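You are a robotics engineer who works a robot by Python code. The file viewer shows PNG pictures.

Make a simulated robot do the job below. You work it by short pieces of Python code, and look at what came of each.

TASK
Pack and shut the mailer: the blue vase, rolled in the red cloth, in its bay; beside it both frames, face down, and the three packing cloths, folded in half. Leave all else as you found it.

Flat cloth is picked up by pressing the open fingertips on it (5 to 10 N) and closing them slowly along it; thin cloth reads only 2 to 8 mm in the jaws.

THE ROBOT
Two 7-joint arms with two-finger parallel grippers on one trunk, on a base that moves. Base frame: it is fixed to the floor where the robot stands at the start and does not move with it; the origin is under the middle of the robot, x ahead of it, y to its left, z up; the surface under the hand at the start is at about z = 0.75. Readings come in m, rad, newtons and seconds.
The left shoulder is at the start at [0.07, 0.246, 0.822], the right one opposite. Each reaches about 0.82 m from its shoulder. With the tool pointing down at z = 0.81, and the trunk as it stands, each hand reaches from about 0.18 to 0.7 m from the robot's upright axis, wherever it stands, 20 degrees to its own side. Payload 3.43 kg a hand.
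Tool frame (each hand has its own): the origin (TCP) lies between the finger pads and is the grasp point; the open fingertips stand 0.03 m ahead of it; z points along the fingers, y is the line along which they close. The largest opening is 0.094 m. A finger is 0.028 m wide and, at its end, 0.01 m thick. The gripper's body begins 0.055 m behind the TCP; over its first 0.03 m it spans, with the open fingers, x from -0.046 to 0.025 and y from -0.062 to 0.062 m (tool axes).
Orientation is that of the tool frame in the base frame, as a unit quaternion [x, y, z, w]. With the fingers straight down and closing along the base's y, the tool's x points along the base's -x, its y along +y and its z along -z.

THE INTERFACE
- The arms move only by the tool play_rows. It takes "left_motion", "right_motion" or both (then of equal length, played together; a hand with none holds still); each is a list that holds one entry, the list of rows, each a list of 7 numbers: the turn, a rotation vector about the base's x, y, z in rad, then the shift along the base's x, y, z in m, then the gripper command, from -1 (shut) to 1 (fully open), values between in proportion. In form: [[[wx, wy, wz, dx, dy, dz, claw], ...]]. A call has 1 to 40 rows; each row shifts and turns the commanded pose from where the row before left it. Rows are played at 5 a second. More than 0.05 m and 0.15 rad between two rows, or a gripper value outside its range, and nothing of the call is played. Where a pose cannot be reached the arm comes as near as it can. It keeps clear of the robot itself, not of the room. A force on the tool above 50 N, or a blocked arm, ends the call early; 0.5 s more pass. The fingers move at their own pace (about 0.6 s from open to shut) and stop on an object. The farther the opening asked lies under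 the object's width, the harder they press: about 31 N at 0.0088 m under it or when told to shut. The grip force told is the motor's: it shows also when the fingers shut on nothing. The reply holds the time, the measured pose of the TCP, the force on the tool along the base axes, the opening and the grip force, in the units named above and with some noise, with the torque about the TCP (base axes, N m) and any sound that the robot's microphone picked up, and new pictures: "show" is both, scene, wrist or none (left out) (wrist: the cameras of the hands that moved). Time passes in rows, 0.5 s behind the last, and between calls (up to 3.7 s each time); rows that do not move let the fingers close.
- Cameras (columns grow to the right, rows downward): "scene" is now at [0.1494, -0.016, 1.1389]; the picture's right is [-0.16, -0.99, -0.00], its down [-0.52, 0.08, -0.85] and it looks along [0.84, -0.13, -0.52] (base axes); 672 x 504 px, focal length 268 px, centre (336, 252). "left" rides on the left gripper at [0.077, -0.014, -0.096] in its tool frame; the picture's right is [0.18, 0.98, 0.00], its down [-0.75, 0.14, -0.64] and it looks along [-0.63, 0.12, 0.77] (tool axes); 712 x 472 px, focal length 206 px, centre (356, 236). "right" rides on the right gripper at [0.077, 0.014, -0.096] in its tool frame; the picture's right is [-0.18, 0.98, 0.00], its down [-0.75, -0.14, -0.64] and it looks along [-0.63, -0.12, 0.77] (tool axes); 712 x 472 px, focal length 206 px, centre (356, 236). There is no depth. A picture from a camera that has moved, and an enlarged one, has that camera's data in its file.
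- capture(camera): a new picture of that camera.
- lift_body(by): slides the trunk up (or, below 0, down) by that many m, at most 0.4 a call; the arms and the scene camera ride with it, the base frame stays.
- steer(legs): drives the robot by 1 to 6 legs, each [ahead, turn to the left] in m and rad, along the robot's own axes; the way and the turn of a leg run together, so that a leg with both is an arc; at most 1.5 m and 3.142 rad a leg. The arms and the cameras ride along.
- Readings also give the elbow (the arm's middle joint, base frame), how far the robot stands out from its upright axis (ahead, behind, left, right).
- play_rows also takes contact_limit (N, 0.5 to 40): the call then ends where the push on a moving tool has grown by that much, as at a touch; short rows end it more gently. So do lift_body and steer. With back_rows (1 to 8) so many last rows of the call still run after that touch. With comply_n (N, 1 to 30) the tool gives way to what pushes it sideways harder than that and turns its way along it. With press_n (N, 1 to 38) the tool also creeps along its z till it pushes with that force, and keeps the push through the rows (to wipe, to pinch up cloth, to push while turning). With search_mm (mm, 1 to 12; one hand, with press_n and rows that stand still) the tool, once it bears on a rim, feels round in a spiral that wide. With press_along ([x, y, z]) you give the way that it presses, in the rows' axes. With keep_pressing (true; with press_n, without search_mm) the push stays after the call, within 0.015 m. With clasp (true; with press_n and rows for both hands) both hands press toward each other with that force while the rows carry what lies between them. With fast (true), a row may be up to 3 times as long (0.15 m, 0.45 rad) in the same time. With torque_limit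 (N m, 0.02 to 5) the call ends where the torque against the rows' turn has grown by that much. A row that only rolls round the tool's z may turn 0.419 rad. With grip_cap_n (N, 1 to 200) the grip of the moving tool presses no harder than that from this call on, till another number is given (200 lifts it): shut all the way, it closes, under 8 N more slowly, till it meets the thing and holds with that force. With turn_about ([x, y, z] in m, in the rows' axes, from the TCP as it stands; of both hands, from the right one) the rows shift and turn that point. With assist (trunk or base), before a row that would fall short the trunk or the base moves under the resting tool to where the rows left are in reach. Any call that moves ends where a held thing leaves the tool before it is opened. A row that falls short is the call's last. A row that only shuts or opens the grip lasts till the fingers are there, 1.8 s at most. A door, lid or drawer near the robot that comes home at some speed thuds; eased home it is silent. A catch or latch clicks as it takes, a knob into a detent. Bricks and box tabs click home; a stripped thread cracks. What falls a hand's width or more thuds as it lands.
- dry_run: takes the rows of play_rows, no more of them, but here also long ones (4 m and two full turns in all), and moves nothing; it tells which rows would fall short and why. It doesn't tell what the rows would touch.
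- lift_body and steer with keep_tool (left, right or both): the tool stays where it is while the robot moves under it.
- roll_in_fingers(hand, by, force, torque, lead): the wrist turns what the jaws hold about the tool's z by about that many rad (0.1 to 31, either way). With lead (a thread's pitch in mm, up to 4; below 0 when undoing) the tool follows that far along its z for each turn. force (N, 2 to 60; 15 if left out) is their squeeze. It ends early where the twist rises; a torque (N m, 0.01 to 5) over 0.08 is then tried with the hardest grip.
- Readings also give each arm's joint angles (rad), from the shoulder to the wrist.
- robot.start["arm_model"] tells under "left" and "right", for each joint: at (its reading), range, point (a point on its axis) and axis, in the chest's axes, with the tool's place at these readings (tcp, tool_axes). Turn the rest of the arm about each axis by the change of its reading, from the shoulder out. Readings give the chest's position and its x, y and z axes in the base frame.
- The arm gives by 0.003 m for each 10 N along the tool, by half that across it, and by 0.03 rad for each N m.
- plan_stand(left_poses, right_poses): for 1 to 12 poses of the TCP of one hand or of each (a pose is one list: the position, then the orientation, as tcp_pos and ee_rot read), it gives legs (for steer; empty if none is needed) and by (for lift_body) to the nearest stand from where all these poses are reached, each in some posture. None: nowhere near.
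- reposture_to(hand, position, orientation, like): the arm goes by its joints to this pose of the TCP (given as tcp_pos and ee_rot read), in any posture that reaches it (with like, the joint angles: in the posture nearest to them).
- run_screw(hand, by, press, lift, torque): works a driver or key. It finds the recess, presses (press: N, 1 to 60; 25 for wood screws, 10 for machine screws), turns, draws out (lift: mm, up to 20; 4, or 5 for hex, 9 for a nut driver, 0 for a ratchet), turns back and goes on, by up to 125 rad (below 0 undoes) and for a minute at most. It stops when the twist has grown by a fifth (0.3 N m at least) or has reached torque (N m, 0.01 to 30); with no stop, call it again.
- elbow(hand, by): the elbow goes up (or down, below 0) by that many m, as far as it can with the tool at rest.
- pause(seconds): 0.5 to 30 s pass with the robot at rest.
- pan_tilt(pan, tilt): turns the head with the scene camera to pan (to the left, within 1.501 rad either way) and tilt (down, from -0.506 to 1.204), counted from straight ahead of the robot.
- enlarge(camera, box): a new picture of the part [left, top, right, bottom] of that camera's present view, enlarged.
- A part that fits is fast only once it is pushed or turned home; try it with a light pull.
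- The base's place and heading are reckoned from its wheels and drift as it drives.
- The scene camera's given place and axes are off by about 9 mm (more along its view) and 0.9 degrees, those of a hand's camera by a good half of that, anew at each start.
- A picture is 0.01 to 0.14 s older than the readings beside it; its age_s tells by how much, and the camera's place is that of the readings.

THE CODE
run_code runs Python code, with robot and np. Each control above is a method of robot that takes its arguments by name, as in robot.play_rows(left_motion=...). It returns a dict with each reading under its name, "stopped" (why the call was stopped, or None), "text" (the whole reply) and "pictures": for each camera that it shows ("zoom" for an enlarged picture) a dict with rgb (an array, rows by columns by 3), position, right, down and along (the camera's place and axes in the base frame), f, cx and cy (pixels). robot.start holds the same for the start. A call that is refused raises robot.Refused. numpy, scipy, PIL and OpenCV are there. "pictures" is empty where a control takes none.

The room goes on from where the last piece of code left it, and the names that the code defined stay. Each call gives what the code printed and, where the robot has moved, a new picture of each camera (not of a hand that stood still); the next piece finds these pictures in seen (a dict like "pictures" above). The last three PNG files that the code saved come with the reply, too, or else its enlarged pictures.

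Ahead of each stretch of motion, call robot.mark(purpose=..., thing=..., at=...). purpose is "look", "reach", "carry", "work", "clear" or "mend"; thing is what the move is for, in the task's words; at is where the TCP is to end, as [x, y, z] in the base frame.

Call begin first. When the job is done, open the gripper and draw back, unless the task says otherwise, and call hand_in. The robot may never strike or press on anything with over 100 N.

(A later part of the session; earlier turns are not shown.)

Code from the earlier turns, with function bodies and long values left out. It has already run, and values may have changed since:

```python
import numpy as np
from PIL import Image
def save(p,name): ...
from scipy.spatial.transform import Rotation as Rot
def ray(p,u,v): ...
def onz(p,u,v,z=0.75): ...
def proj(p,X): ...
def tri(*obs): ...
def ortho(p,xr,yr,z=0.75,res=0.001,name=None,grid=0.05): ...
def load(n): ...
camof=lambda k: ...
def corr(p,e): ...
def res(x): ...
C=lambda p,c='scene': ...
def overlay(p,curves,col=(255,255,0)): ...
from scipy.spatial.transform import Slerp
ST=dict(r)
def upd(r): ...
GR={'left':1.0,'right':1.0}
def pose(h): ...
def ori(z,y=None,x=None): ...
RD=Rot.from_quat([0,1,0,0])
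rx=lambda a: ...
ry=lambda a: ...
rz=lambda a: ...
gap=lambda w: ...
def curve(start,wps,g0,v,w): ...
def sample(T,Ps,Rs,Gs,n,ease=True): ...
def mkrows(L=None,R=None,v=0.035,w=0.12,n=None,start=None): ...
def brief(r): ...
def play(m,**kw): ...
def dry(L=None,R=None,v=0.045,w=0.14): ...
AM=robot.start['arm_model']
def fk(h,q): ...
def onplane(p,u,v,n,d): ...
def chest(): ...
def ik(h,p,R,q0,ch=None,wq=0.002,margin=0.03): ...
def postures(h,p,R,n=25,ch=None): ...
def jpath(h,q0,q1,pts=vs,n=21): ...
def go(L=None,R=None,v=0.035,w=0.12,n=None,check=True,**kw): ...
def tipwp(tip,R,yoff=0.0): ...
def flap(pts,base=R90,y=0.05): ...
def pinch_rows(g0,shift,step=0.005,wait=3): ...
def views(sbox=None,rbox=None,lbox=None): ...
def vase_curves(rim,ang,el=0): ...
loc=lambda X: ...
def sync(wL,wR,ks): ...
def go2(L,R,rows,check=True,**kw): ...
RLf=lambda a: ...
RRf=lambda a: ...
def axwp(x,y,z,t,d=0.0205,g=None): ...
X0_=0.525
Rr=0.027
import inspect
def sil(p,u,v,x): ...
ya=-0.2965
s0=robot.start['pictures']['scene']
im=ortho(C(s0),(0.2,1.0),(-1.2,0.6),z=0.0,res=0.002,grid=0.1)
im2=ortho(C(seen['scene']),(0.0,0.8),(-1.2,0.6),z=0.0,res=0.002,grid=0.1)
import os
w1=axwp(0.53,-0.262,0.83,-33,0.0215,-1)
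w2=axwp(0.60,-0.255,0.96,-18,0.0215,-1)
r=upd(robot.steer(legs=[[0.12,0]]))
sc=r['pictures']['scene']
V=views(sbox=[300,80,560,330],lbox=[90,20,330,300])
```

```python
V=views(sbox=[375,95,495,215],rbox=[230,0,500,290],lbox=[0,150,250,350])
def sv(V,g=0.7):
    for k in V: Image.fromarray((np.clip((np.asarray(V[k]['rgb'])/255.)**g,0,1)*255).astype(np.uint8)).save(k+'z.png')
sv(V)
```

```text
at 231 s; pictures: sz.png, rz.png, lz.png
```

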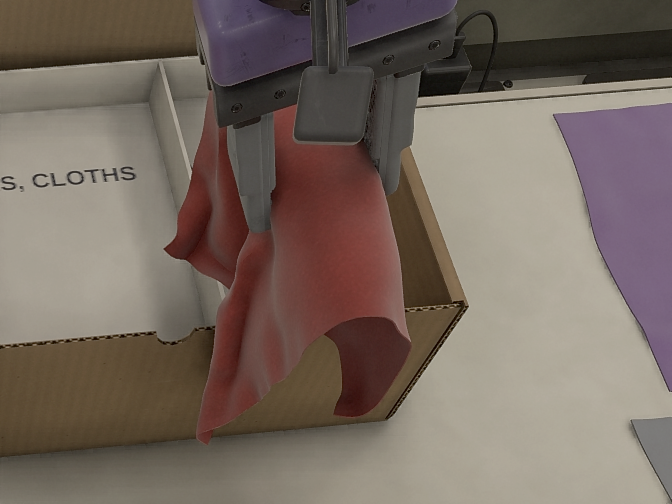

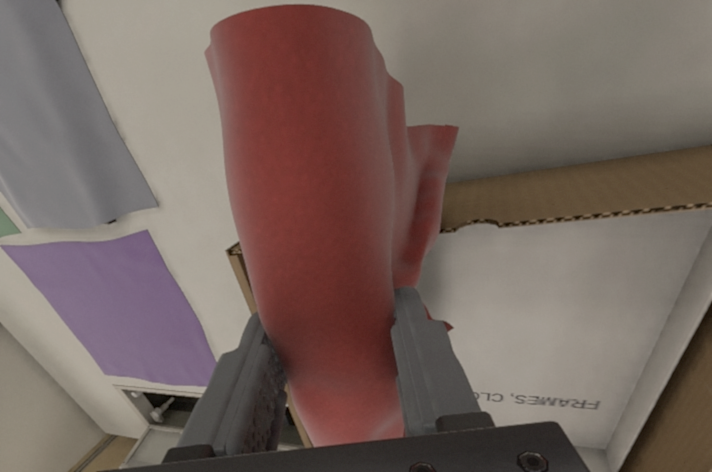

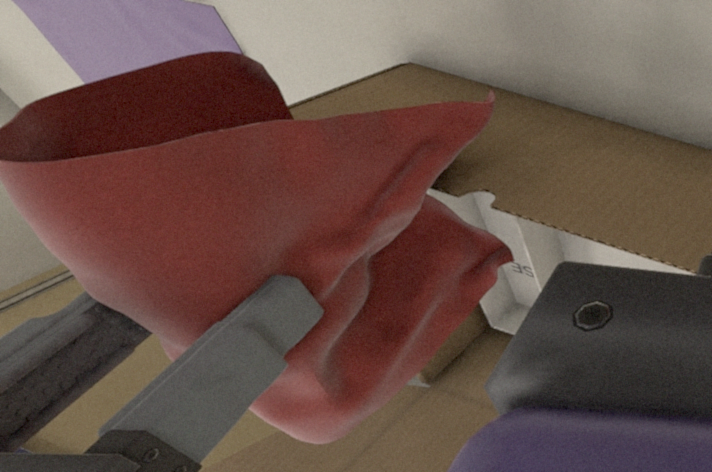

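```python
ps=C(V['s']);pr=C(V['r'],'right');pl=C(V['l'],'left')
print('near',tri((ps,205,440),(pr,458,127),(pl,492,95)))
print('far',tri((ps,165,248),(pr,452,328),(pl,512,255)))
print('tail near',tri((ps,340,412),(pl,250,58)), tri((ps,365,415),(pl,225,53)))
print('near top',tri((ps,365,318),(pr,290,5)))
print('box FR top',tri((ps,465,305),(pr,230,250)), 'notch', tri((ps,178,340),(pr,475,222),(pl,480,193)))
print('onz', onz(ps,465,305,0.862),onz(ps,160,60,0.79),onz(ps,195,185,0.79),onz(ps,150,105,0.755),onz(ps,410,148,0.862),onz(ps,400,150,0.862))
sc=C(seen['scene']);Image.fromarray(ortho(sc,(0.65,1.08),(-0.45,0.02),z=0.862,res=0.0007,grid=0.05)).save('a.png')
Image.fromarray(ortho(C(seen['right'],'right'),(0.65,1.08),(-0.45,0.02),z=0.862,res=0.0007,grid=0.05)).save('b.png')
```

```text
near (array([ 0.6658, -0.2248,  0.8141]), [0.0014833407993182428, 0.0010028634639522248, 0.0005783272301527305])
far (array([ 0.7862, -0.2214,  0.8394]), [0.0019128677154804901, 0.0007737617641112803, 0.001516384823315998])
tail near (array([ 0.6281, -0.2715,  0.8884]), [0.0004577886637172834, 0.00045778866371725497]) (array([ 0.6268, -0.2838,  0.8891]), [0.0014098923476273855, 0.0014098923476272924])
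near top (array([ 0.6249, -0.251 ,  0.9685]), [0.0018908203860250755, 0.0018908203860251531])
box FR top (array([ 0.7075, -0.3723,  0.8657]), [0.0004308448055074197, 0.0004308448055075137]) notch (array([ 0.7083, -0.2096,  0.8542]), [0.0007358758815404332, 0.0011937165709402318, 0.0015279504616744874])
onz [ 0.7101 -0.3744  0.862 ] [ 1.0016 -0.2667  0.79  ] [ 0.8827 -0.2689  0.79  ] [ 0.9972 -0.2656  0.755 ] [ 0.8297 -0.3749  0.862 ] [ 0.8287 -0.3683  0.862 ]
at 231 s; pictures: a.png, b.png
```

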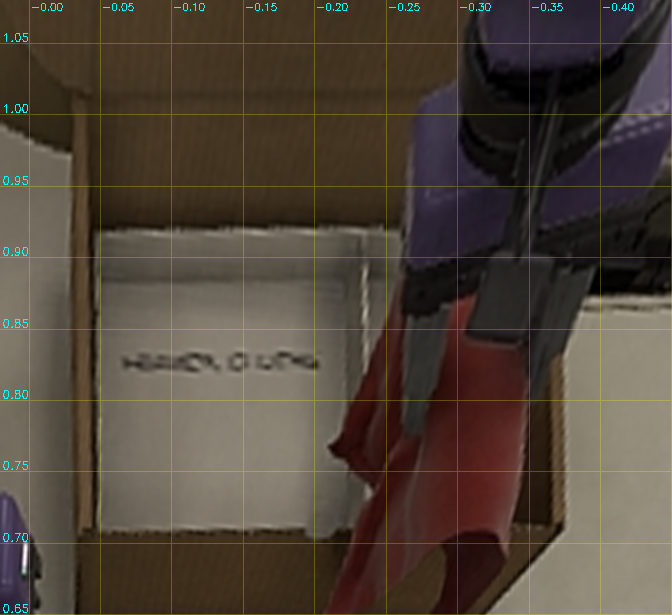

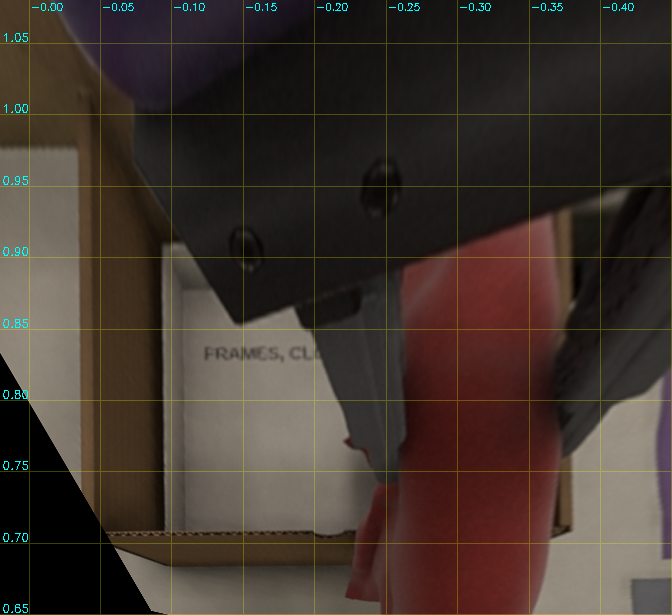

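```python
XV=0.836
wp=[axwp(0.745,-0.30,1.012,-18,0.0215),axwp(0.82,-0.395,1.02,-17,0.0215),axwp(XV,-0.428,0.975,-16,0.0215),axwp(XV,-0.418,0.915,-15,0.0215),axwp(XV,-0.375,0.903,-14,0.0215)+(0.014,),axwp(XV,-0.322,0.893,-13,0.0215)+(0.014,),axwp(XV,-0.305,0.862,-12,0.0215)+(0.012,)]
robot.mark(purpose='carry',thing='blue vase rolled in the red cloth',at=list(map(float,axwp(XV,-0.31,0.785,-10,0.0215)[0])))
r=go(R=wp,v=0.022,w=0.08)
V=views(sbox=[370,70,490,190],rbox=[150,0,560,300],lbox=[60,180,300,380]);sv(V)
```

```text
t=237.5 stopped=None
 l p=[0.5698 0.0191 0.9297] z=[-0.01 -0.26 -0.96] y=[-0.    0.96 -0.26] F=[-0.4, 0.8, -1.1] M=[-0.16, -0.1, 0.05] gap=0.0288 grip=0.0
 r p=[ 0.8379 -0.3012  0.8825] z=[-0.   -0.21 -0.98] y=[ 0.    0.98 -0.21] F=[-2.2, -0.6, 0.5] M=[0.13, -0.24, 0.17] gap=0.0482 grip=18.6 
 right joints allow a turn about the tool's z of: [2.793, -4.014]
at 238 s; pictures: scene, right, sz.png, rz.png, lz.png
```

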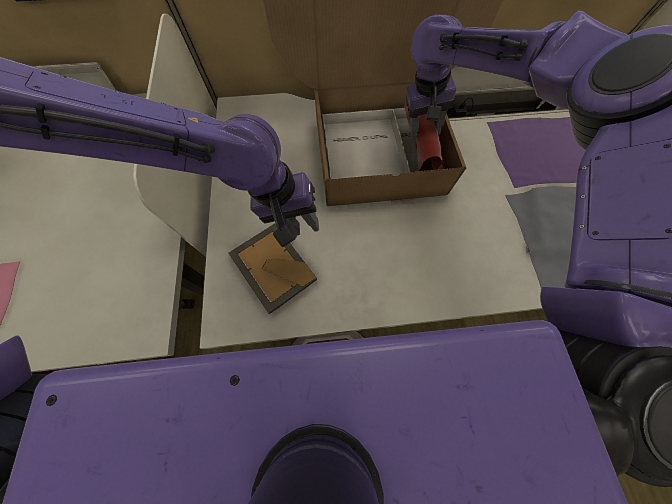

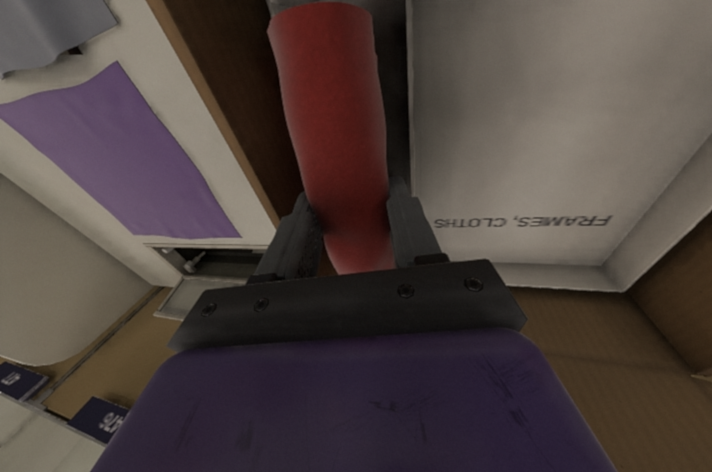

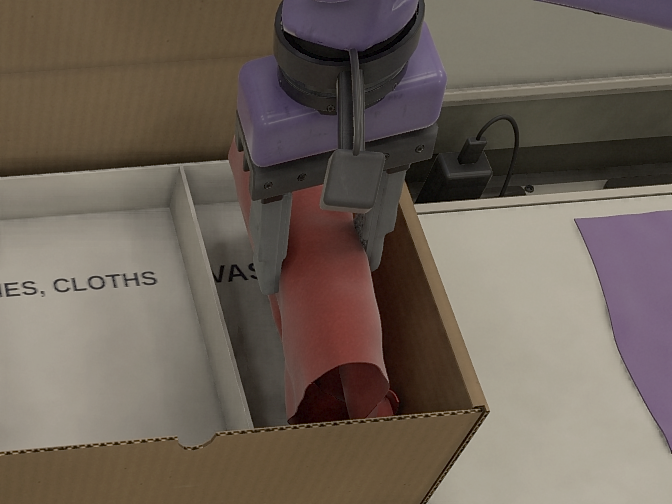

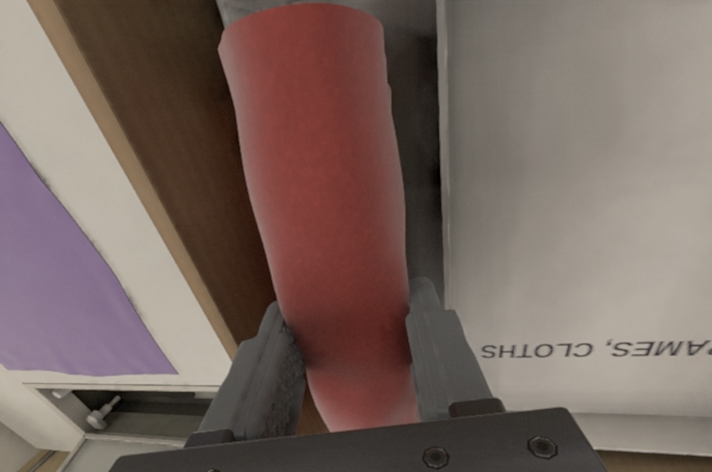

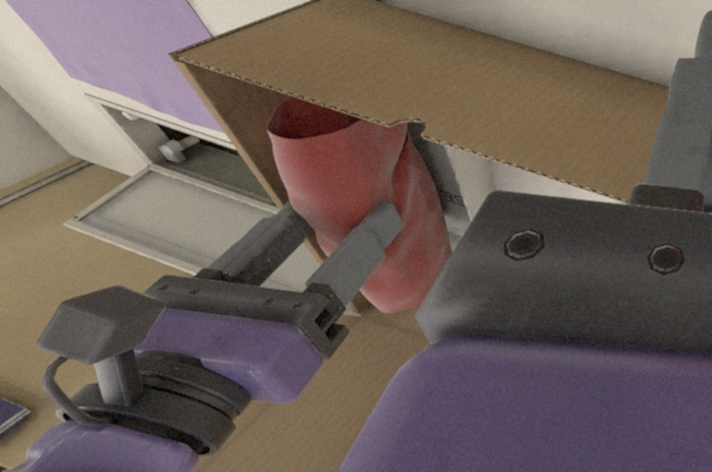

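```python
pr=C(V['r'],'right');ps=C(V['s'])
print('div',onz(pr,446,250,0.79),onz(pr,441,50,0.79),onz(ps,185,170,0.79),onz(ps,240,390,0.79))
print('wall in',onz(pr,222,300,0.864),onz(pr,85,60,0.864),'out',onz(pr,205,320,0.864),onz(pr,60,60,0.864))
pf=C(seen['right'],'right')
print('tray BL floor',onz(pf,603,266,0.756),'top',onz(pf,626,291,0.79))
print(tri((pf,603,266),(C(seen['scene']),326,124)))
```

```text
div [ 0.8338 -0.2713  0.79  ] [ 0.7533 -0.2724  0.79  ] [ 0.9963 -0.2684  0.79  ] [ 0.7968 -0.2678  0.79  ]
wall in [ 0.8175 -0.3646  0.864 ] [ 0.739  -0.3702  0.864 ] out [ 0.8271 -0.3792  0.864 ] [ 0.7373 -0.3788  0.864 ]
tray BL floor [ 0.9989 -0.053   0.756 ] top [ 1.0003 -0.0503  0.79  ]
(array([ 0.9905, -0.0603,  0.7632]), [0.0003891154876999309, 0.0003891154877000107])
at 238 s; pictures: none, as the robot has not moved
```

```python
r=go(R=[axwp(XV,-0.305,0.835,-11,0.0215),axwp(XV,-0.314,0.803,-10,0.0215)],v=0.012,w=0.08)
r=go(R=[axwp(XV,-0.316,0.779,-10,0.0215)],v=0.004,contact_limit=4)
p,R=pose('right');print(p+R.apply([0,0,0.0215]))
V=views(sbox=[370,80,490,200],rbox=[150,0,560,300]);sv(V)
```

```text
t=239.3 stopped=None
 l p=[0.5698 0.0191 0.9298] z=[-0.01 -0.26 -0.96] y=[-0.    0.96 -0.26] F=[-0.6, 1.0, -0.9] M=[-0.18, -0.1, 0.06] gap=0.0288 grip=0.1
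 r p=[ 0.8359 -0.3099  0.8241] z=[ 0.   -0.18 -0.98] y=[ 0.    0.98 -0.18] F=[-2.4, -0.3, 0.8] M=[0.09, -0.26, 0.17] gap=0.0482 grip=18.7 
 right joints allow a turn about the tool's z of: [2.793, -3.84]
t=241.2 stopped=stopped in row 7 (right hand): the force on the tool changed by as much as was asked; the commanded pose now lies on the row's line, as far along as the tool got
 l p=[0.5696 0.0192 0.9297] z=[-0.01 -0.26 -0.96] y=[-0.    0.96 -0.26] F=[-0.4, 0.9, -1.1] M=[-0.15, -0.08, 0.05] gap=0.0288 grip=0.0
 r p=[ 0.8359 -0.3115  0.8108] z=[ 0.   -0.17 -0.99] y=[ 0.    0.99 -0.17] F=[0.1, 0.2, -0.6] M=[0.02, 0.0, 0.01] gap=0.0482 grip=18.2 
 right joints allow a turn about the tool's z of: [2.793, -3.84] | stopped in row 7 (right hand): the force on the tool changed by as much as was asked; the commanded pose now lies on the row's line, as far along as the tool got
[ 0.8359 -0.3151  0.7896]
at 241 s; pictures: scene, right, sz.png, rz.png
```

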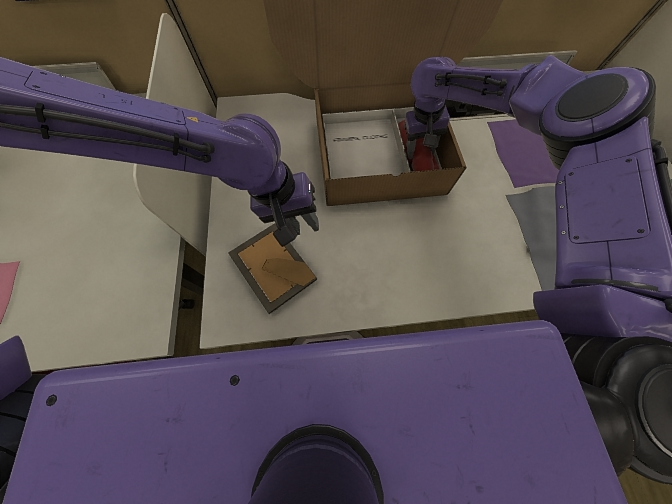

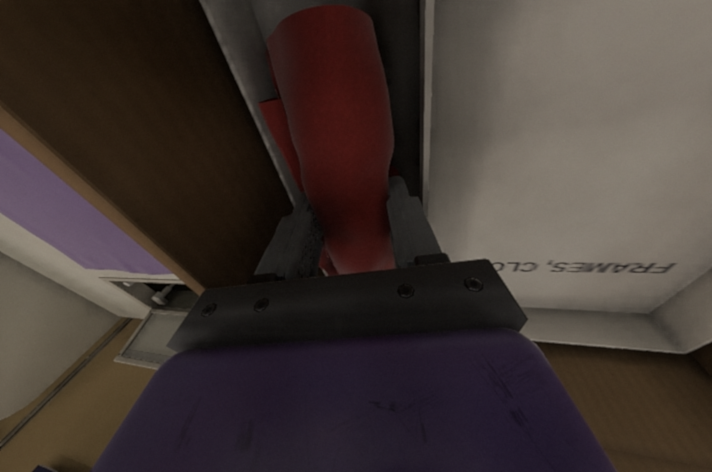

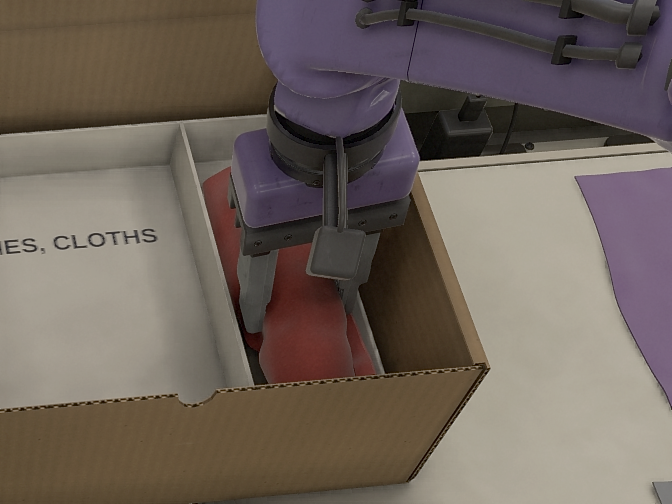

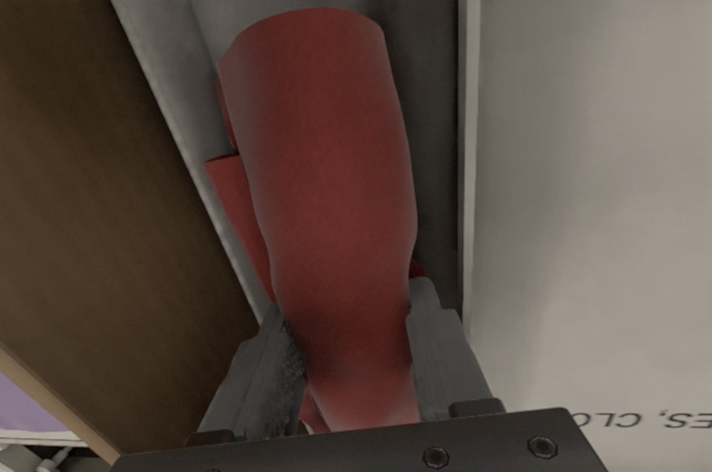

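```python
V=views(sbox=[215,215,345,325],lbox=[370,0,600,245]);sv(V)
ps=C(V['s']);pl=C(V['l'],'left')
a=ortho(ps,(0.39,0.67),(-0.02,0.26),z=0.764,res=0.0005,grid=0.05);b=ortho(pl,(0.39,0.67),(-0.02,0.26),z=0.764,res=0.0005,grid=0.05)
Image.fromarray((np.clip((np.hstack([a,b])/255.)**0.7,0,1)*255).astype(np.uint8)).save('a.png')
```

```text
at 241 s; pictures: sz.png, lz.png, a.png
```

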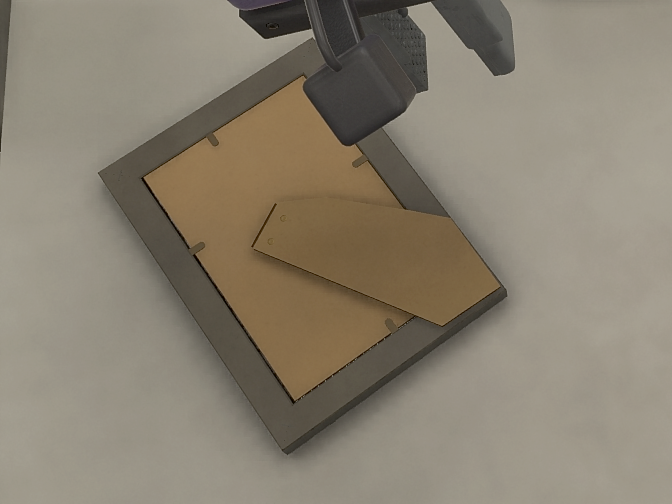

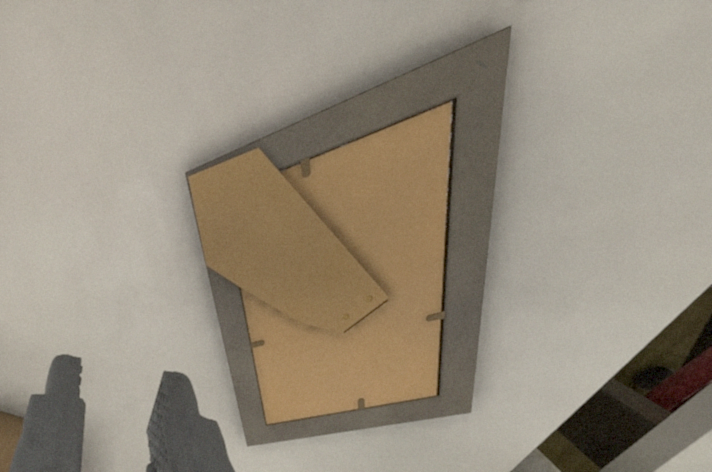

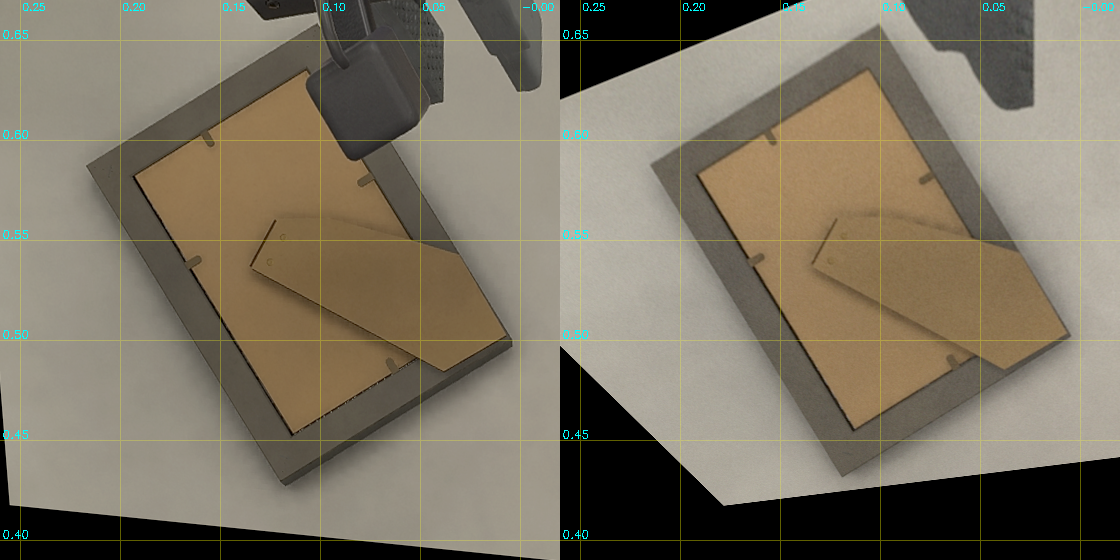

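```python
c=np.array([onz(pl,u,v,0.764) for u,v in((511,26),(186,173),(247,446),(471,412))]);print(c, np.linalg.norm(c-np.roll(c,1,0),axis=1))
print(tri((pl,511,26),(ps,281,449)),tri((pl,471,412),(ps,98,174)),tri((pl,186,173),(ps,505,287)))
F1=c.mean(0);d=(c[2]-c[1])+(c[3]-c[0]);th1=np.degrees(np.arctan2(d[1],d[0]));print(F1,th1)
def clasp_poses(c,th,half,z):
    n=np.array([-np.sin(np.radians(th)),np.cos(np.radians(th)),0]);c=np.array([c[0],c[1],z])
    return (c+half*n,ori([0,0,-1],x=n)),(c-half*n,ori([0,0,-1],x=-n))
Lp,Rp=clasp_poses(F1,th1,0.09,0.783)
print(Lp[0],Rp[0])
pq=lambda P:list(map(float,np.r_[P[0],P[1].as_quat()]))
print(robot.plan_stand(left_poses=[pq(Lp)],right_poses=[pq(Rp)])['text'][-400:])
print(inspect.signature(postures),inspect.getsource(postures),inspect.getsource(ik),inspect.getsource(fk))
print(ST['left_joint angles'],ST['right_joint angles'],ST["left joints allow a turn about the tool's z of"])
```

```text
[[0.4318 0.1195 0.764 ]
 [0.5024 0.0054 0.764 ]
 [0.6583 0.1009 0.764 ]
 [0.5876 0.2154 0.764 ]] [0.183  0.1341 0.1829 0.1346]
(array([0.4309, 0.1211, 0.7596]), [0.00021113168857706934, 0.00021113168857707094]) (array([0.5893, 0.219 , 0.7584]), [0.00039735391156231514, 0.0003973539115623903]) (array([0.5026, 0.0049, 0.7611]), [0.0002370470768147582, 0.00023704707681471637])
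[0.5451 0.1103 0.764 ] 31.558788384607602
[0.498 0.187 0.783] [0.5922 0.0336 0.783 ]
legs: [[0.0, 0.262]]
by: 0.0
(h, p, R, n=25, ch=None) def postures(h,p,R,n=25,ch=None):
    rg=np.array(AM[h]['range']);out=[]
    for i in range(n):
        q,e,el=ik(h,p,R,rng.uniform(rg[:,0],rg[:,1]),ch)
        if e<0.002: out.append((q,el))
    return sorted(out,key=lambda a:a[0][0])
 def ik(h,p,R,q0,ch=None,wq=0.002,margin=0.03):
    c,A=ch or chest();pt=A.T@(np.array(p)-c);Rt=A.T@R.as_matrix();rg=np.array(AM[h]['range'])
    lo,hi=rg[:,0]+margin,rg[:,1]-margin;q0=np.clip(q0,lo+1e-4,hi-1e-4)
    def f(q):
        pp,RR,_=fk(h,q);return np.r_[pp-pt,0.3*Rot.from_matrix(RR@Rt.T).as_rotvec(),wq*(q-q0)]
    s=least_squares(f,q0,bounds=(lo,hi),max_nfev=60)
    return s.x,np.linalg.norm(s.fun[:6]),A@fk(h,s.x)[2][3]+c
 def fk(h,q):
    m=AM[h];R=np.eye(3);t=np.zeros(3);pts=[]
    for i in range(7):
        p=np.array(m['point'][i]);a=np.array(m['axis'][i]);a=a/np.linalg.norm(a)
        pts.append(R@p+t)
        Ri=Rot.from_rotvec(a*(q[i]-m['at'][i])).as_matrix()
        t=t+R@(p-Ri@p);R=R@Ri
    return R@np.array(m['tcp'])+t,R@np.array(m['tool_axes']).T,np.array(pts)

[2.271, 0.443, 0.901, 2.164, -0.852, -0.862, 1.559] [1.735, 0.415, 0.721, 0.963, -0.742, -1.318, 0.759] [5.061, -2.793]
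at 241 s; pictures: scene
```

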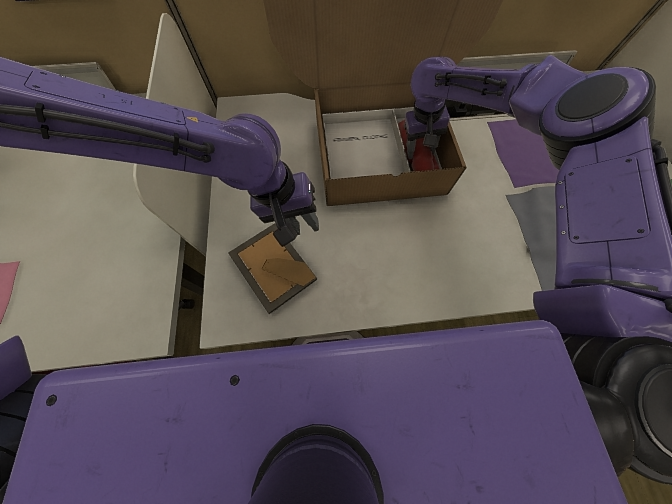

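```python
dry(L=[(Lp[0]+[0,0,0.06],Lp[1],0.8),(Lp[0],Lp[1],0.8)])
print(np.array(AM['left']['range']).T,np.array(AM['right']['range']).T)
def chs(x,y,h,z=1.124): return (np.array([x,y,z]),rz(h).as_matrix())
def track(h,poses,ch,q0=None,n=6):
    q=np.array(q0 if q0 is not None else ST[h+'_joint angles']);out=[]
    for p,R in poses:
        q,e,el=ik(h,p,R,q,ch);out.append((q,e,el))
    return out
def interp(P0,P1,n=8):
    S=Slerp([0,1],Rot.concatenate([P0[1],P1[1]]));return [(P0[0]+(P1[0]-P0[0])*t,S(t)) for t in np.linspace(0,1,n+1)[1:]]
def show(h,o):
    q,e,el=o[-1];print(h,q.round(2),'err %.3f max %.3f'%(e,max(a[1] for a in o)),el.round(2))
for nm,ch in(('now',chs(0.1985,-0.004,0)),('back',chs(0.13,-0.004,0)),('turn',chs(0.1985,-0.004,15)),('up',chs(0.1985,-0.004,0,1.2))):
    print(nm);show('left',track('left',interp(pose('left'),Lp),ch))
    mid=(np.array([0.75,-0.25,0.97]),RD);show('right',track('right',interp(pose('right'),mid)+interp(mid,Rp),ch))
```

```text
left hand would fall short: row 7 (row 7: joint 4 at its end (1 is at the shoulder); short by 0.022 m and 0.14 rad; another posture of the arm reaches the last pose; with assist the robot looks for a place from which the rows are in reach)
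[[-1.1519 -0.4014 -2.5656  0.0349 -2.8623 -2.8623 -3.002 ]
 [ 2.9671  2.5656  2.5656  2.5133  2.8623  2.8623  3.002 ]] [[-1.1519 -0.4014 -2.5656  0.0349 -2.8623 -2.8623 -3.002 ]
 [ 2.9671  2.5656  2.5656  2.5133  2.8623  2.8623  3.002 ]]
now
left [ 2.08  0.71  0.47  2.42 -1.64 -0.93  0.84] err 0.000 max 0.000 [0.48 0.42 1.21]
right [ 1.66  0.12  1.05  1.71 -1.2  -1.25 -0.22] err 0.000 max 0.000 [ 0.56 -0.26  1.14]
back
left [ 1.98  0.75  0.62  2.2  -1.44 -1.02  0.6 ] err 0.000 max 0.000 [0.41 0.43 1.19]
right [ 1.58  0.1   1.12  1.45 -1.13 -1.33 -0.42] err 0.000 max 0.006 [ 0.49 -0.25  1.11]
turn
left [ 1.93  0.46  0.74  2.2  -1.43 -0.99  0.63] err 0.000 max 0.000 [0.42 0.43 1.2 ]
right [ 1.79  0.4   0.91  1.97 -1.3  -1.13 -0.04] err 0.000 max 0.000 [ 0.62 -0.24  1.17]
up
left [ 1.88  0.5   0.4   2.24 -1.92 -0.73  1.02] err 0.000 max 0.000 [0.52 0.37 1.25]
right [ 1.53  0.03  0.95  1.56 -1.32 -1.11 -0.27] err 0.000 max 0.000 [ 0.56 -0.24  1.17]
at 241 s; pictures: scene
```

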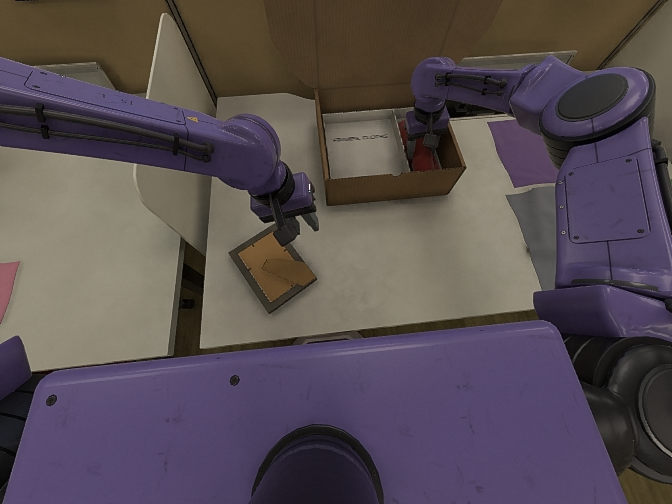

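```python
def base(): return np.array(ST['robot x, y, heading'],float)
def after(legs,b=None):
    b=np.array(base() if b is None else b,float)
    for s,t in legs:
        ch=s if abs(t)<1e-6 else 2*s/t*np.sin(t/2)
        b=b+[ch*np.cos(b[2]+t/2),ch*np.sin(b[2]+t/2),t]
    return b
def pre(P,b1,b0=None):
    b0=base() if b0 is None else b0;Q=Rot.from_rotvec([0,0,b0[2]-b1[2]])
    return (Q.apply(P[0]-[b1[0],b1[1],0])+[b0[0],b0[1],0],Q*P[1])
legs=[[-0.02,0.30]];b1=after(legs)
Lq,Rq=clasp_poses(F1,th1,0.098,0.88);Lq=pre(Lq,b1);Rq=pre(Rq,b1)
robot.mark(purpose='clear',thing='blue vase rolled in the red cloth',at=[0.836,-0.295,0.91])
r=play({'right_motion':[[[0,0,0,0,0,0,gap(0.058)]]*2]})
p,R=pose('right')
r=go(R=[(p-R.apply([0,0,0.045]),R,gap(0.060),0.015),(p-R.apply([0,0,0.115]),R,gap(0.064))],v=0.03)
V=views(sbox=[370,80,490,200],rbox=[150,0,560,300]);sv(V)
```

```text
t=241.7 stopped=None
 l p=[0.5695 0.0192 0.9299] z=[-0.01 -0.26 -0.96] y=[-0.    0.96 -0.26] F=[-0.5, 0.5, -0.9] M=[-0.1, -0.1, 0.06] gap=0.0288 grip=0.0
 r p=[ 0.836  -0.3116  0.8107] z=[ 0.   -0.17 -0.99] y=[ 0.    0.99 -0.17] F=[0.1, 0.1, 0.1] M=[-0.01, 0.0, -0.02] gap=0.0582 grip=0.0 
 right joints allow a turn about the tool's z of: [2.793, -3.84]
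t=244.7 stopped=None
 l p=[0.5695 0.0192 0.9299] z=[-0.01 -0.26 -0.96] y=[-0.    0.96 -0.26] F=[-0.5, 0.8, -1.1] M=[-0.16, -0.1, 0.06] gap=0.0288 grip=0.1
 r p=[ 0.8359 -0.2921  0.9228] z=[-0.   -0.17 -0.99] y=[-0.    0.99 -0.17] F=[0.6, 0.1, -0.2] M=[-0.01, 0.08, -0.01] gap=0.0642 grip=0.0 
 right joints allow a turn about the tool's z of: [2.793, -4.189]
at 245 s; pictures: scene, right, sz.png, rz.png
```

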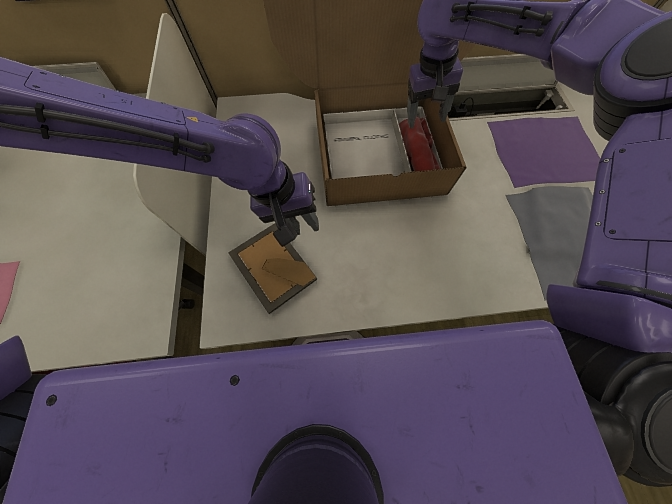

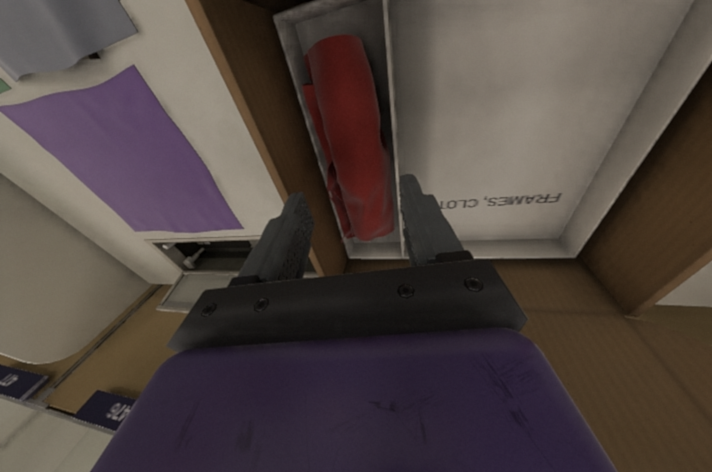

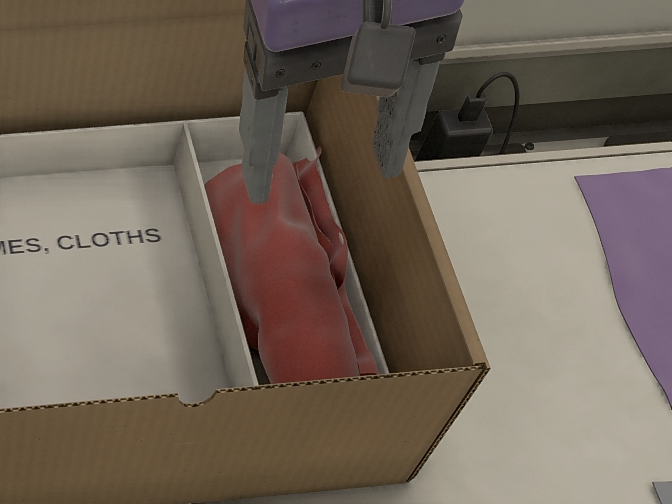

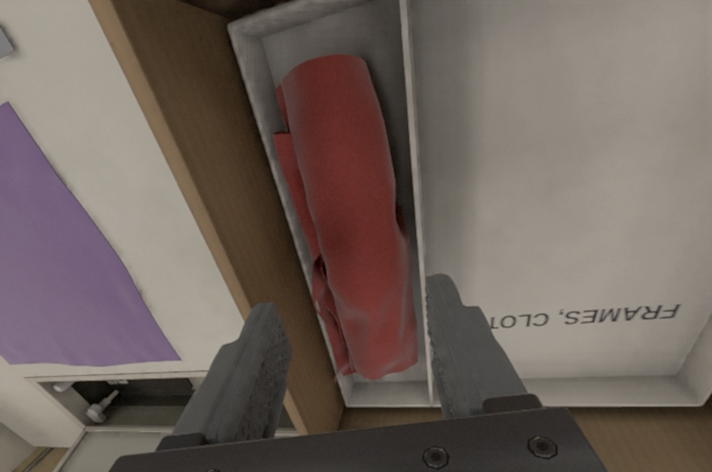

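```python
Lq,Rq=clasp_poses(F1,th1,0.098,0.885);Lq=pre(Lq,b1);Rq=pre(Rq,b1)
g=gap(0.066)
robot.mark(purpose='reach',thing='frame 1',at=list(map(float,Rp[0])))
Rm=Slerp([0,1],Rot.concatenate([pose('right')[1],Rq[1]]))
r=go(L=[(Lq[0],Lq[1],g)],R=[([0.74,-0.21,0.935],Rm(0.45),g),([0.65,-0.135,0.92],Rm(0.82),g),(Rq[0],Rq[1],g)],v=0.035,w=0.13)
r=upd(robot.steer(legs=legs));brief(r);print(base(),b1,ST['left_joint angles'],ST['right_joint angles'])
```

```text
t=248.4 stopped=None
 l p=[0.5594 0.095  0.8845] z=[-0. -0. -1.] y=[ 0.97  0.25 -0.  ] F=[2.9, 4.6, -1.5] M=[-0.57, 0.51, 0.11] gap=0.0658 grip=0.1
 r p=[ 0.6074 -0.095   0.8852] z=[-0.  0. -1.] y=[-0.97 -0.25  0.  ] F=[2.4, 0.7, -2.6] M=[-0.05, 0.27, -0.11] gap=0.0642 grip=0.1 
 left joints allow a turn about the tool's z of: [3.665, -3.84] | right joints allow a turn about the tool's z of: [4.363, -3.142]
t=250.1 stopped=None
 l p=[0.4951 0.1947 0.8849] z=[-0. -0. -1.] y=[ 0.85  0.52 -0.  ] F=[0.9, 4.9, -1.3] M=[-0.65, 0.25, 0.1] gap=0.0658 grip=0.2
 r p=[0.5971 0.0275 0.8849] z=[-0.  0. -1.] y=[-0.85 -0.52  0.  ] F=[1.9, 1.8, -3.3] M=[-0.2, 0.22, -0.12] gap=0.0642 grip=0.2 
 
[ 0.181  -0.0052  0.299 ] [ 0.1788 -0.0072  0.295 ] [2.086, 0.592, 0.935, 2.234, -1.061, -1.248, 0.49] [1.967, 0.588, 1.026, 2.058, -1.025, -1.353, -0.099]
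at 250 s; pictures: scene, right, left
```

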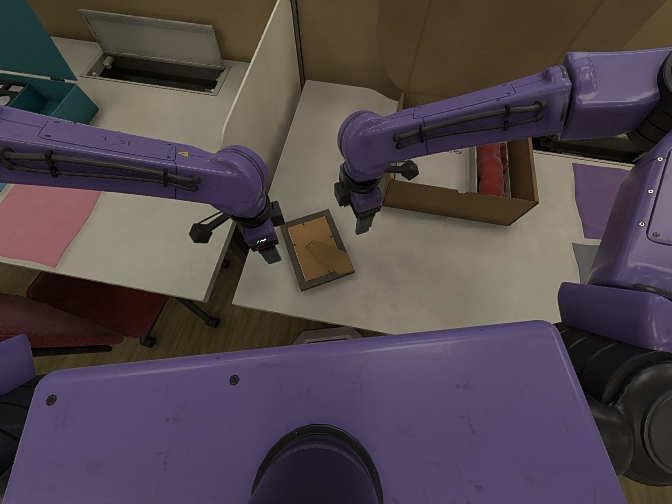

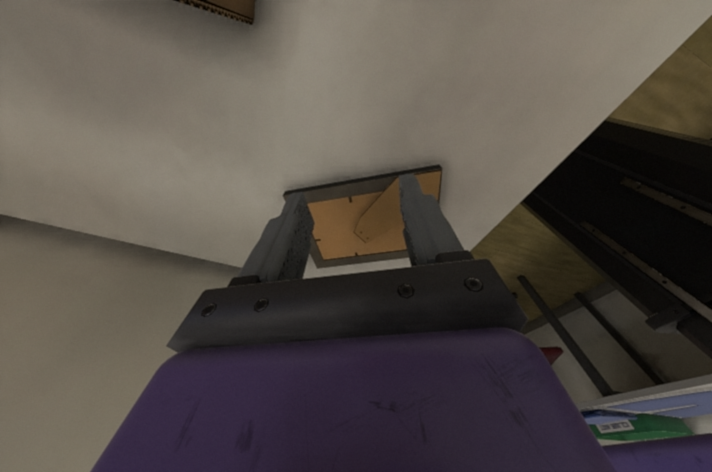

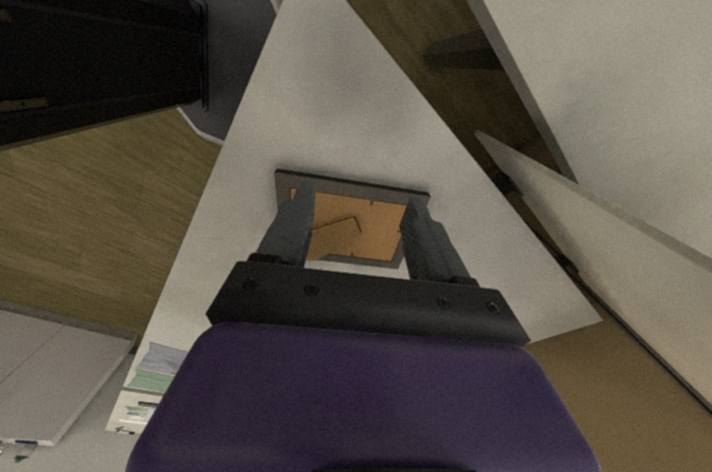

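```python
V=views(rbox=[265,140,465,280],lbox=[255,150,455,290],sbox=[240,185,400,305]);sv(V)
```

```text
at 250 s; pictures: sz.png, rz.png, lz.png
```

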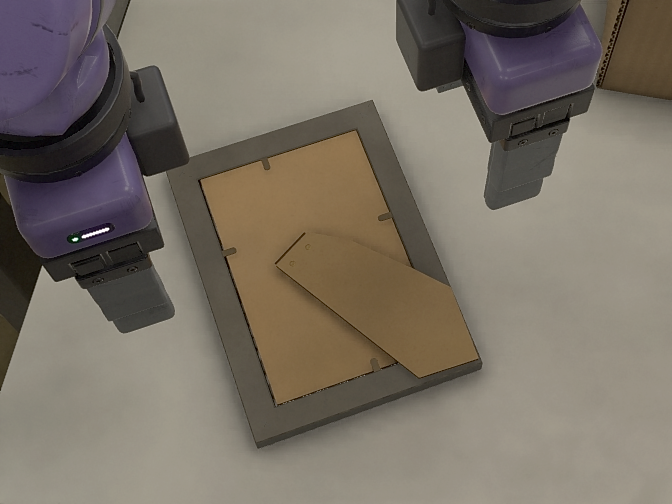

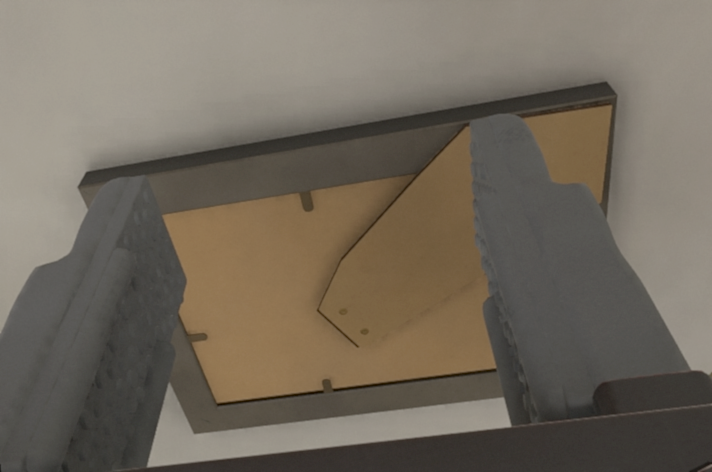

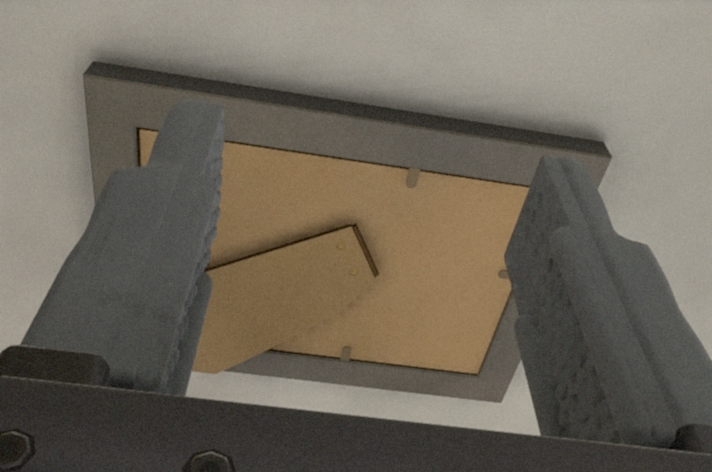

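```python
pl=C(V['l'],'left');pr=C(V['r'],'right');ps=C(V['s'])
print(tri((pl,611,156),(pr,194,433)),tri((pl,502,401),(pr,78,186)),tri((pl,83,73),(ps,256,442)),tri((pr,617,96),(ps,481,360)))
cb=np.array([onz(pl,93,61,0.75),onz(pr,607,82,0.75),onz(pr,86,172,0.75),onz(pl,602,141,0.75)]);print(cb,np.linalg.norm(cb-np.roll(cb,1,0),axis=1))
ct=np.array([onz(pl,83,73,0.764),onz(pr,617,96,0.764),onz(pr,78,186,0.764),onz(pl,611,156,0.764)]);print(ct)
F1=cb.mean(0);d=(cb[2]-cb[1])+(cb[3]-cb[0]);th1=np.degrees(np.arctan2(d[1],d[0]));print(F1,th1)
```

```text
(array([0.5917, 0.2204, 0.7589]), [0.00030550612433581545, 0.0003055061243358603]) (array([0.6641, 0.1045, 0.7588]), [0.0001000842565460223, 0.00010008425654600593]) (array([0.4316, 0.1216, 0.7588]), [0.0006273341031299447, 0.0006273341031299484]) (array([0.5038, 0.0065, 0.7587]), [8.919362523173508e-05, 8.919362523172033e-05])
[[0.4324 0.1224 0.75  ]
 [0.5051 0.0055 0.75  ]
 [0.6637 0.1033 0.75  ]
 [0.5895 0.2205 0.75  ]] [0.1852 0.1376 0.1863 0.1387]
[[0.4323 0.1244 0.764 ]
 [0.5066 0.0052 0.764 ]
 [0.6631 0.101  0.764 ]
 [0.5879 0.2211 0.764 ]]
[0.5477 0.113  0.75  ] 31.822770591257466
at 250 s; pictures: none, as the robot has not moved
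```

```python
F1=np.array([0.5478,0.1132,0.75])
La,Ra=clasp_poses(F1,th1,0.0855,0.792);Lb,Rb=clasp_poses(F1,th1,0.0845,0.776)
robot.mark(purpose='reach',thing='frame 1',at=list(map(float,Rb[0])))
r=go(L=[La],R=[Ra],v=0.025)
r=go(L=[Lb],R=[Rb],v=0.003,contact_limit=4)
V=views(rbox=[230,100,490,280],lbox=[230,100,490,280],sbox=[240,185,400,305]);sv(V)
```

```text
t=251.6 stopped=None
 l p=[0.5028 0.1854 0.7916] z=[-0. -0. -1.] y=[ 0.85  0.52 -0.  ] F=[1.3, 5.6, -0.9] M=[-0.76, 0.3, 0.12] gap=0.0658 grip=0.1
 r p=[0.5929 0.0396 0.7918] z=[-0.  0. -1.] y=[-0.85 -0.52  0.  ] F=[2.0, 1.7, -2.8] M=[-0.19, 0.23, -0.11] gap=0.0642 grip=0.0 
 left joints allow a turn about the tool's z of: [3.665, -3.491] | right joints allow a turn about the tool's z of: [4.014, -2.967]
t=253.6 stopped=stopped in row 7 (left hand): the force on the tool changed by as much as was asked; the commanded pose now lies on the row's line, as far along as the tool got
 l p=[0.5035 0.1855 0.7806] z=[-0.  0. -1.] y=[ 0.85  0.53 -0.  ] F=[-0.4, -0.8, 0.1] M=[0.05, -0.03, -0.03] gap=0.0657 grip=0.2
 r p=[0.5932 0.0419 0.7803] z=[ 0.  0. -1.] y=[-0.85 -0.53 -0.  ] F=[0.3, -0.1, 0.4] M=[0.0, -0.01, 0.01] gap=0.0670 grip=0.2 
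 left joints allow a turn about the tool's z of: [3.491, -3.316] | right joints allow a turn about the tool's z of: [4.014, -2.967] | stopped in row 7 (left hand): the force on the tool changed by as much as was asked; the commanded pose now lies on the row's line, as far along as the tool got
at 254 s; pictures: scene, right, left, sz.png, rz.png, lz.png
```

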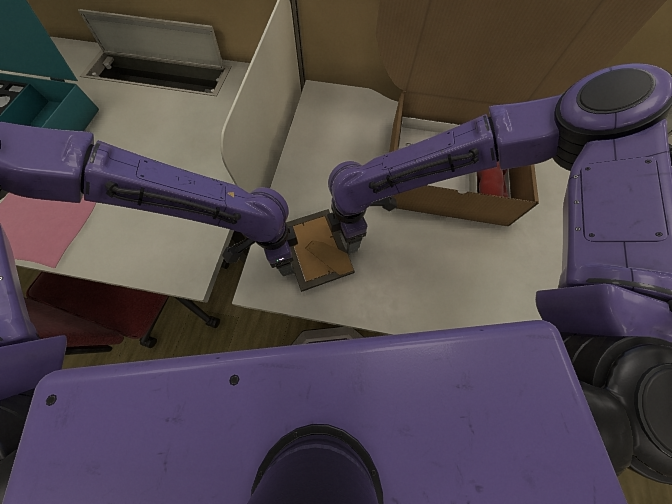

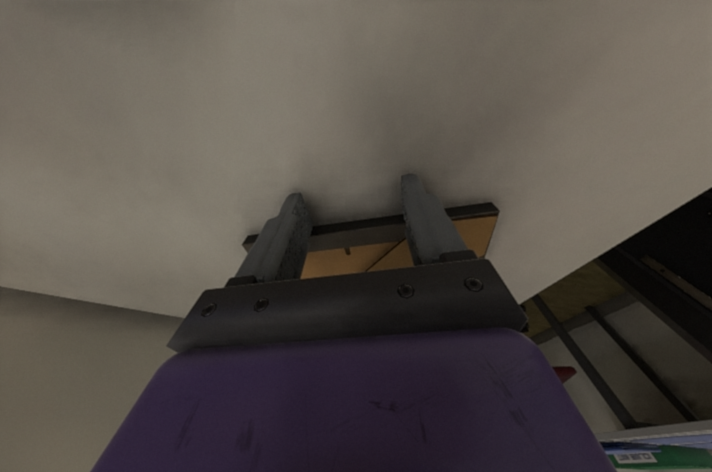

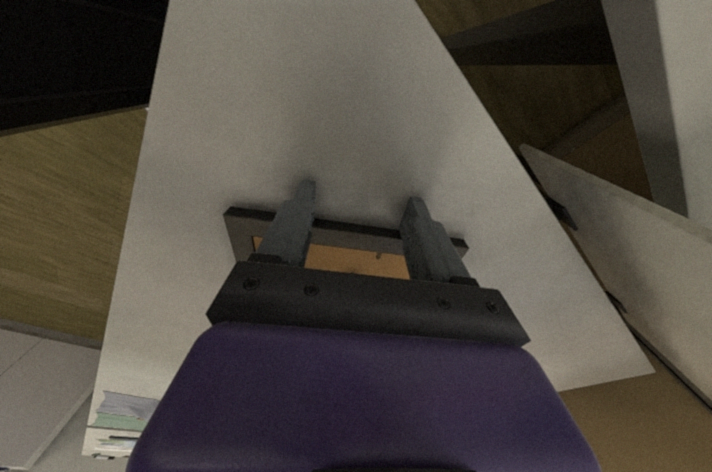

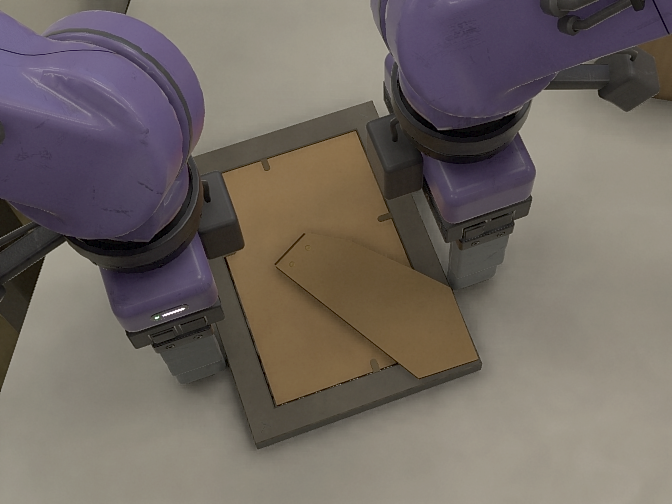

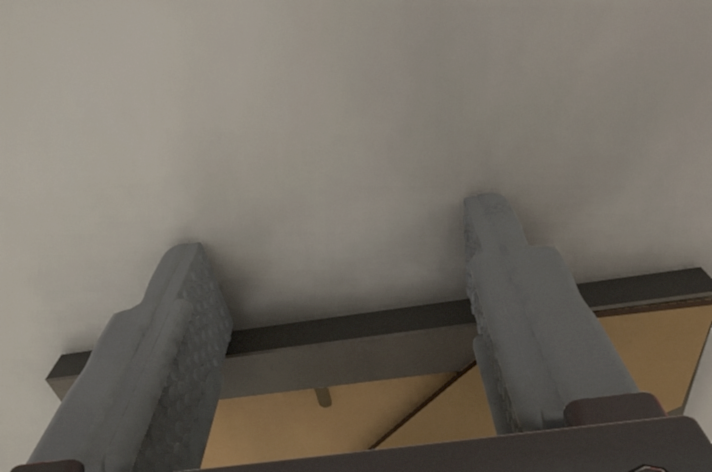

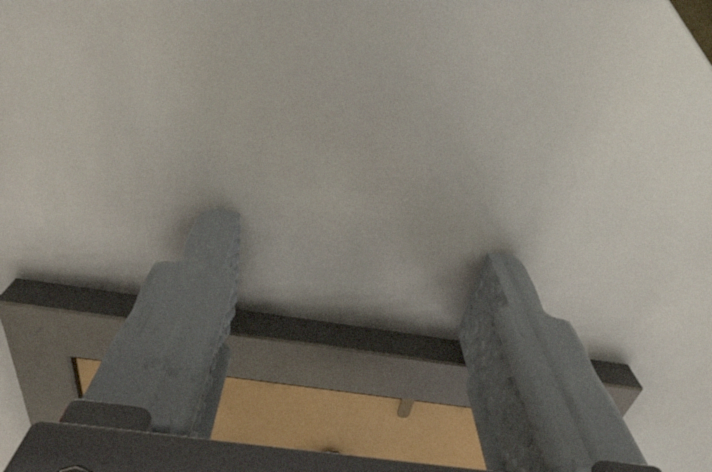

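```python
def mid(): return (pose('left')[0]+pose('right')[0])/2
def claspmove(rows,F=12,**kw):
    m={h+'_motion':[[list(map(float,r[:6]))+[GR[h]] for r in rows]] for h in('left','right')}
    return play(m,press_n=F,clasp=True,turn_about=list(map(float,mid()-pose('right')[0])),**kw)
robot.mark(purpose='carry',thing='frame 1',at=[0.85,-0.24,0.79])
r=claspmove([[0]*6]*6+[[0,0,0,0,0,z] for z in(0.002,0.004,0.006,0.008)])
print(np.linalg.norm(pose('left')[0]-pose('right')[0]))
V=views(rbox=[230,100,490,280],lbox=[230,100,490,280],sbox=[240,185,400,305]);sv(V)
```

```text
t=256.1 stopped=None
 l p=[0.5047 0.1825 0.7996] z=[-0.01  0.01 -1.  ] y=[0.85 0.53 0.  ] F=[-6.0, 8.4, -1.7] M=[0.35, 0.09, -0.02] gap=0.0658 grip=0.1
 r p=[0.5918 0.0439 0.7986] z=[ 0.01 -0.01 -1.  ] y=[-0.85 -0.53 -0.01] F=[5.9, -9.4, -1.4] M=[-0.19, -0.09, -0.03] gap=0.0671 grip=0.2 
 left joints allow a turn about the tool's z of: [3.665, -3.316] | right joints allow a turn about the tool's z of: [4.014, -2.967]
0.16369902259940342
at 256 s; pictures: scene, right, left, sz.png, rz.png, lz.png
```

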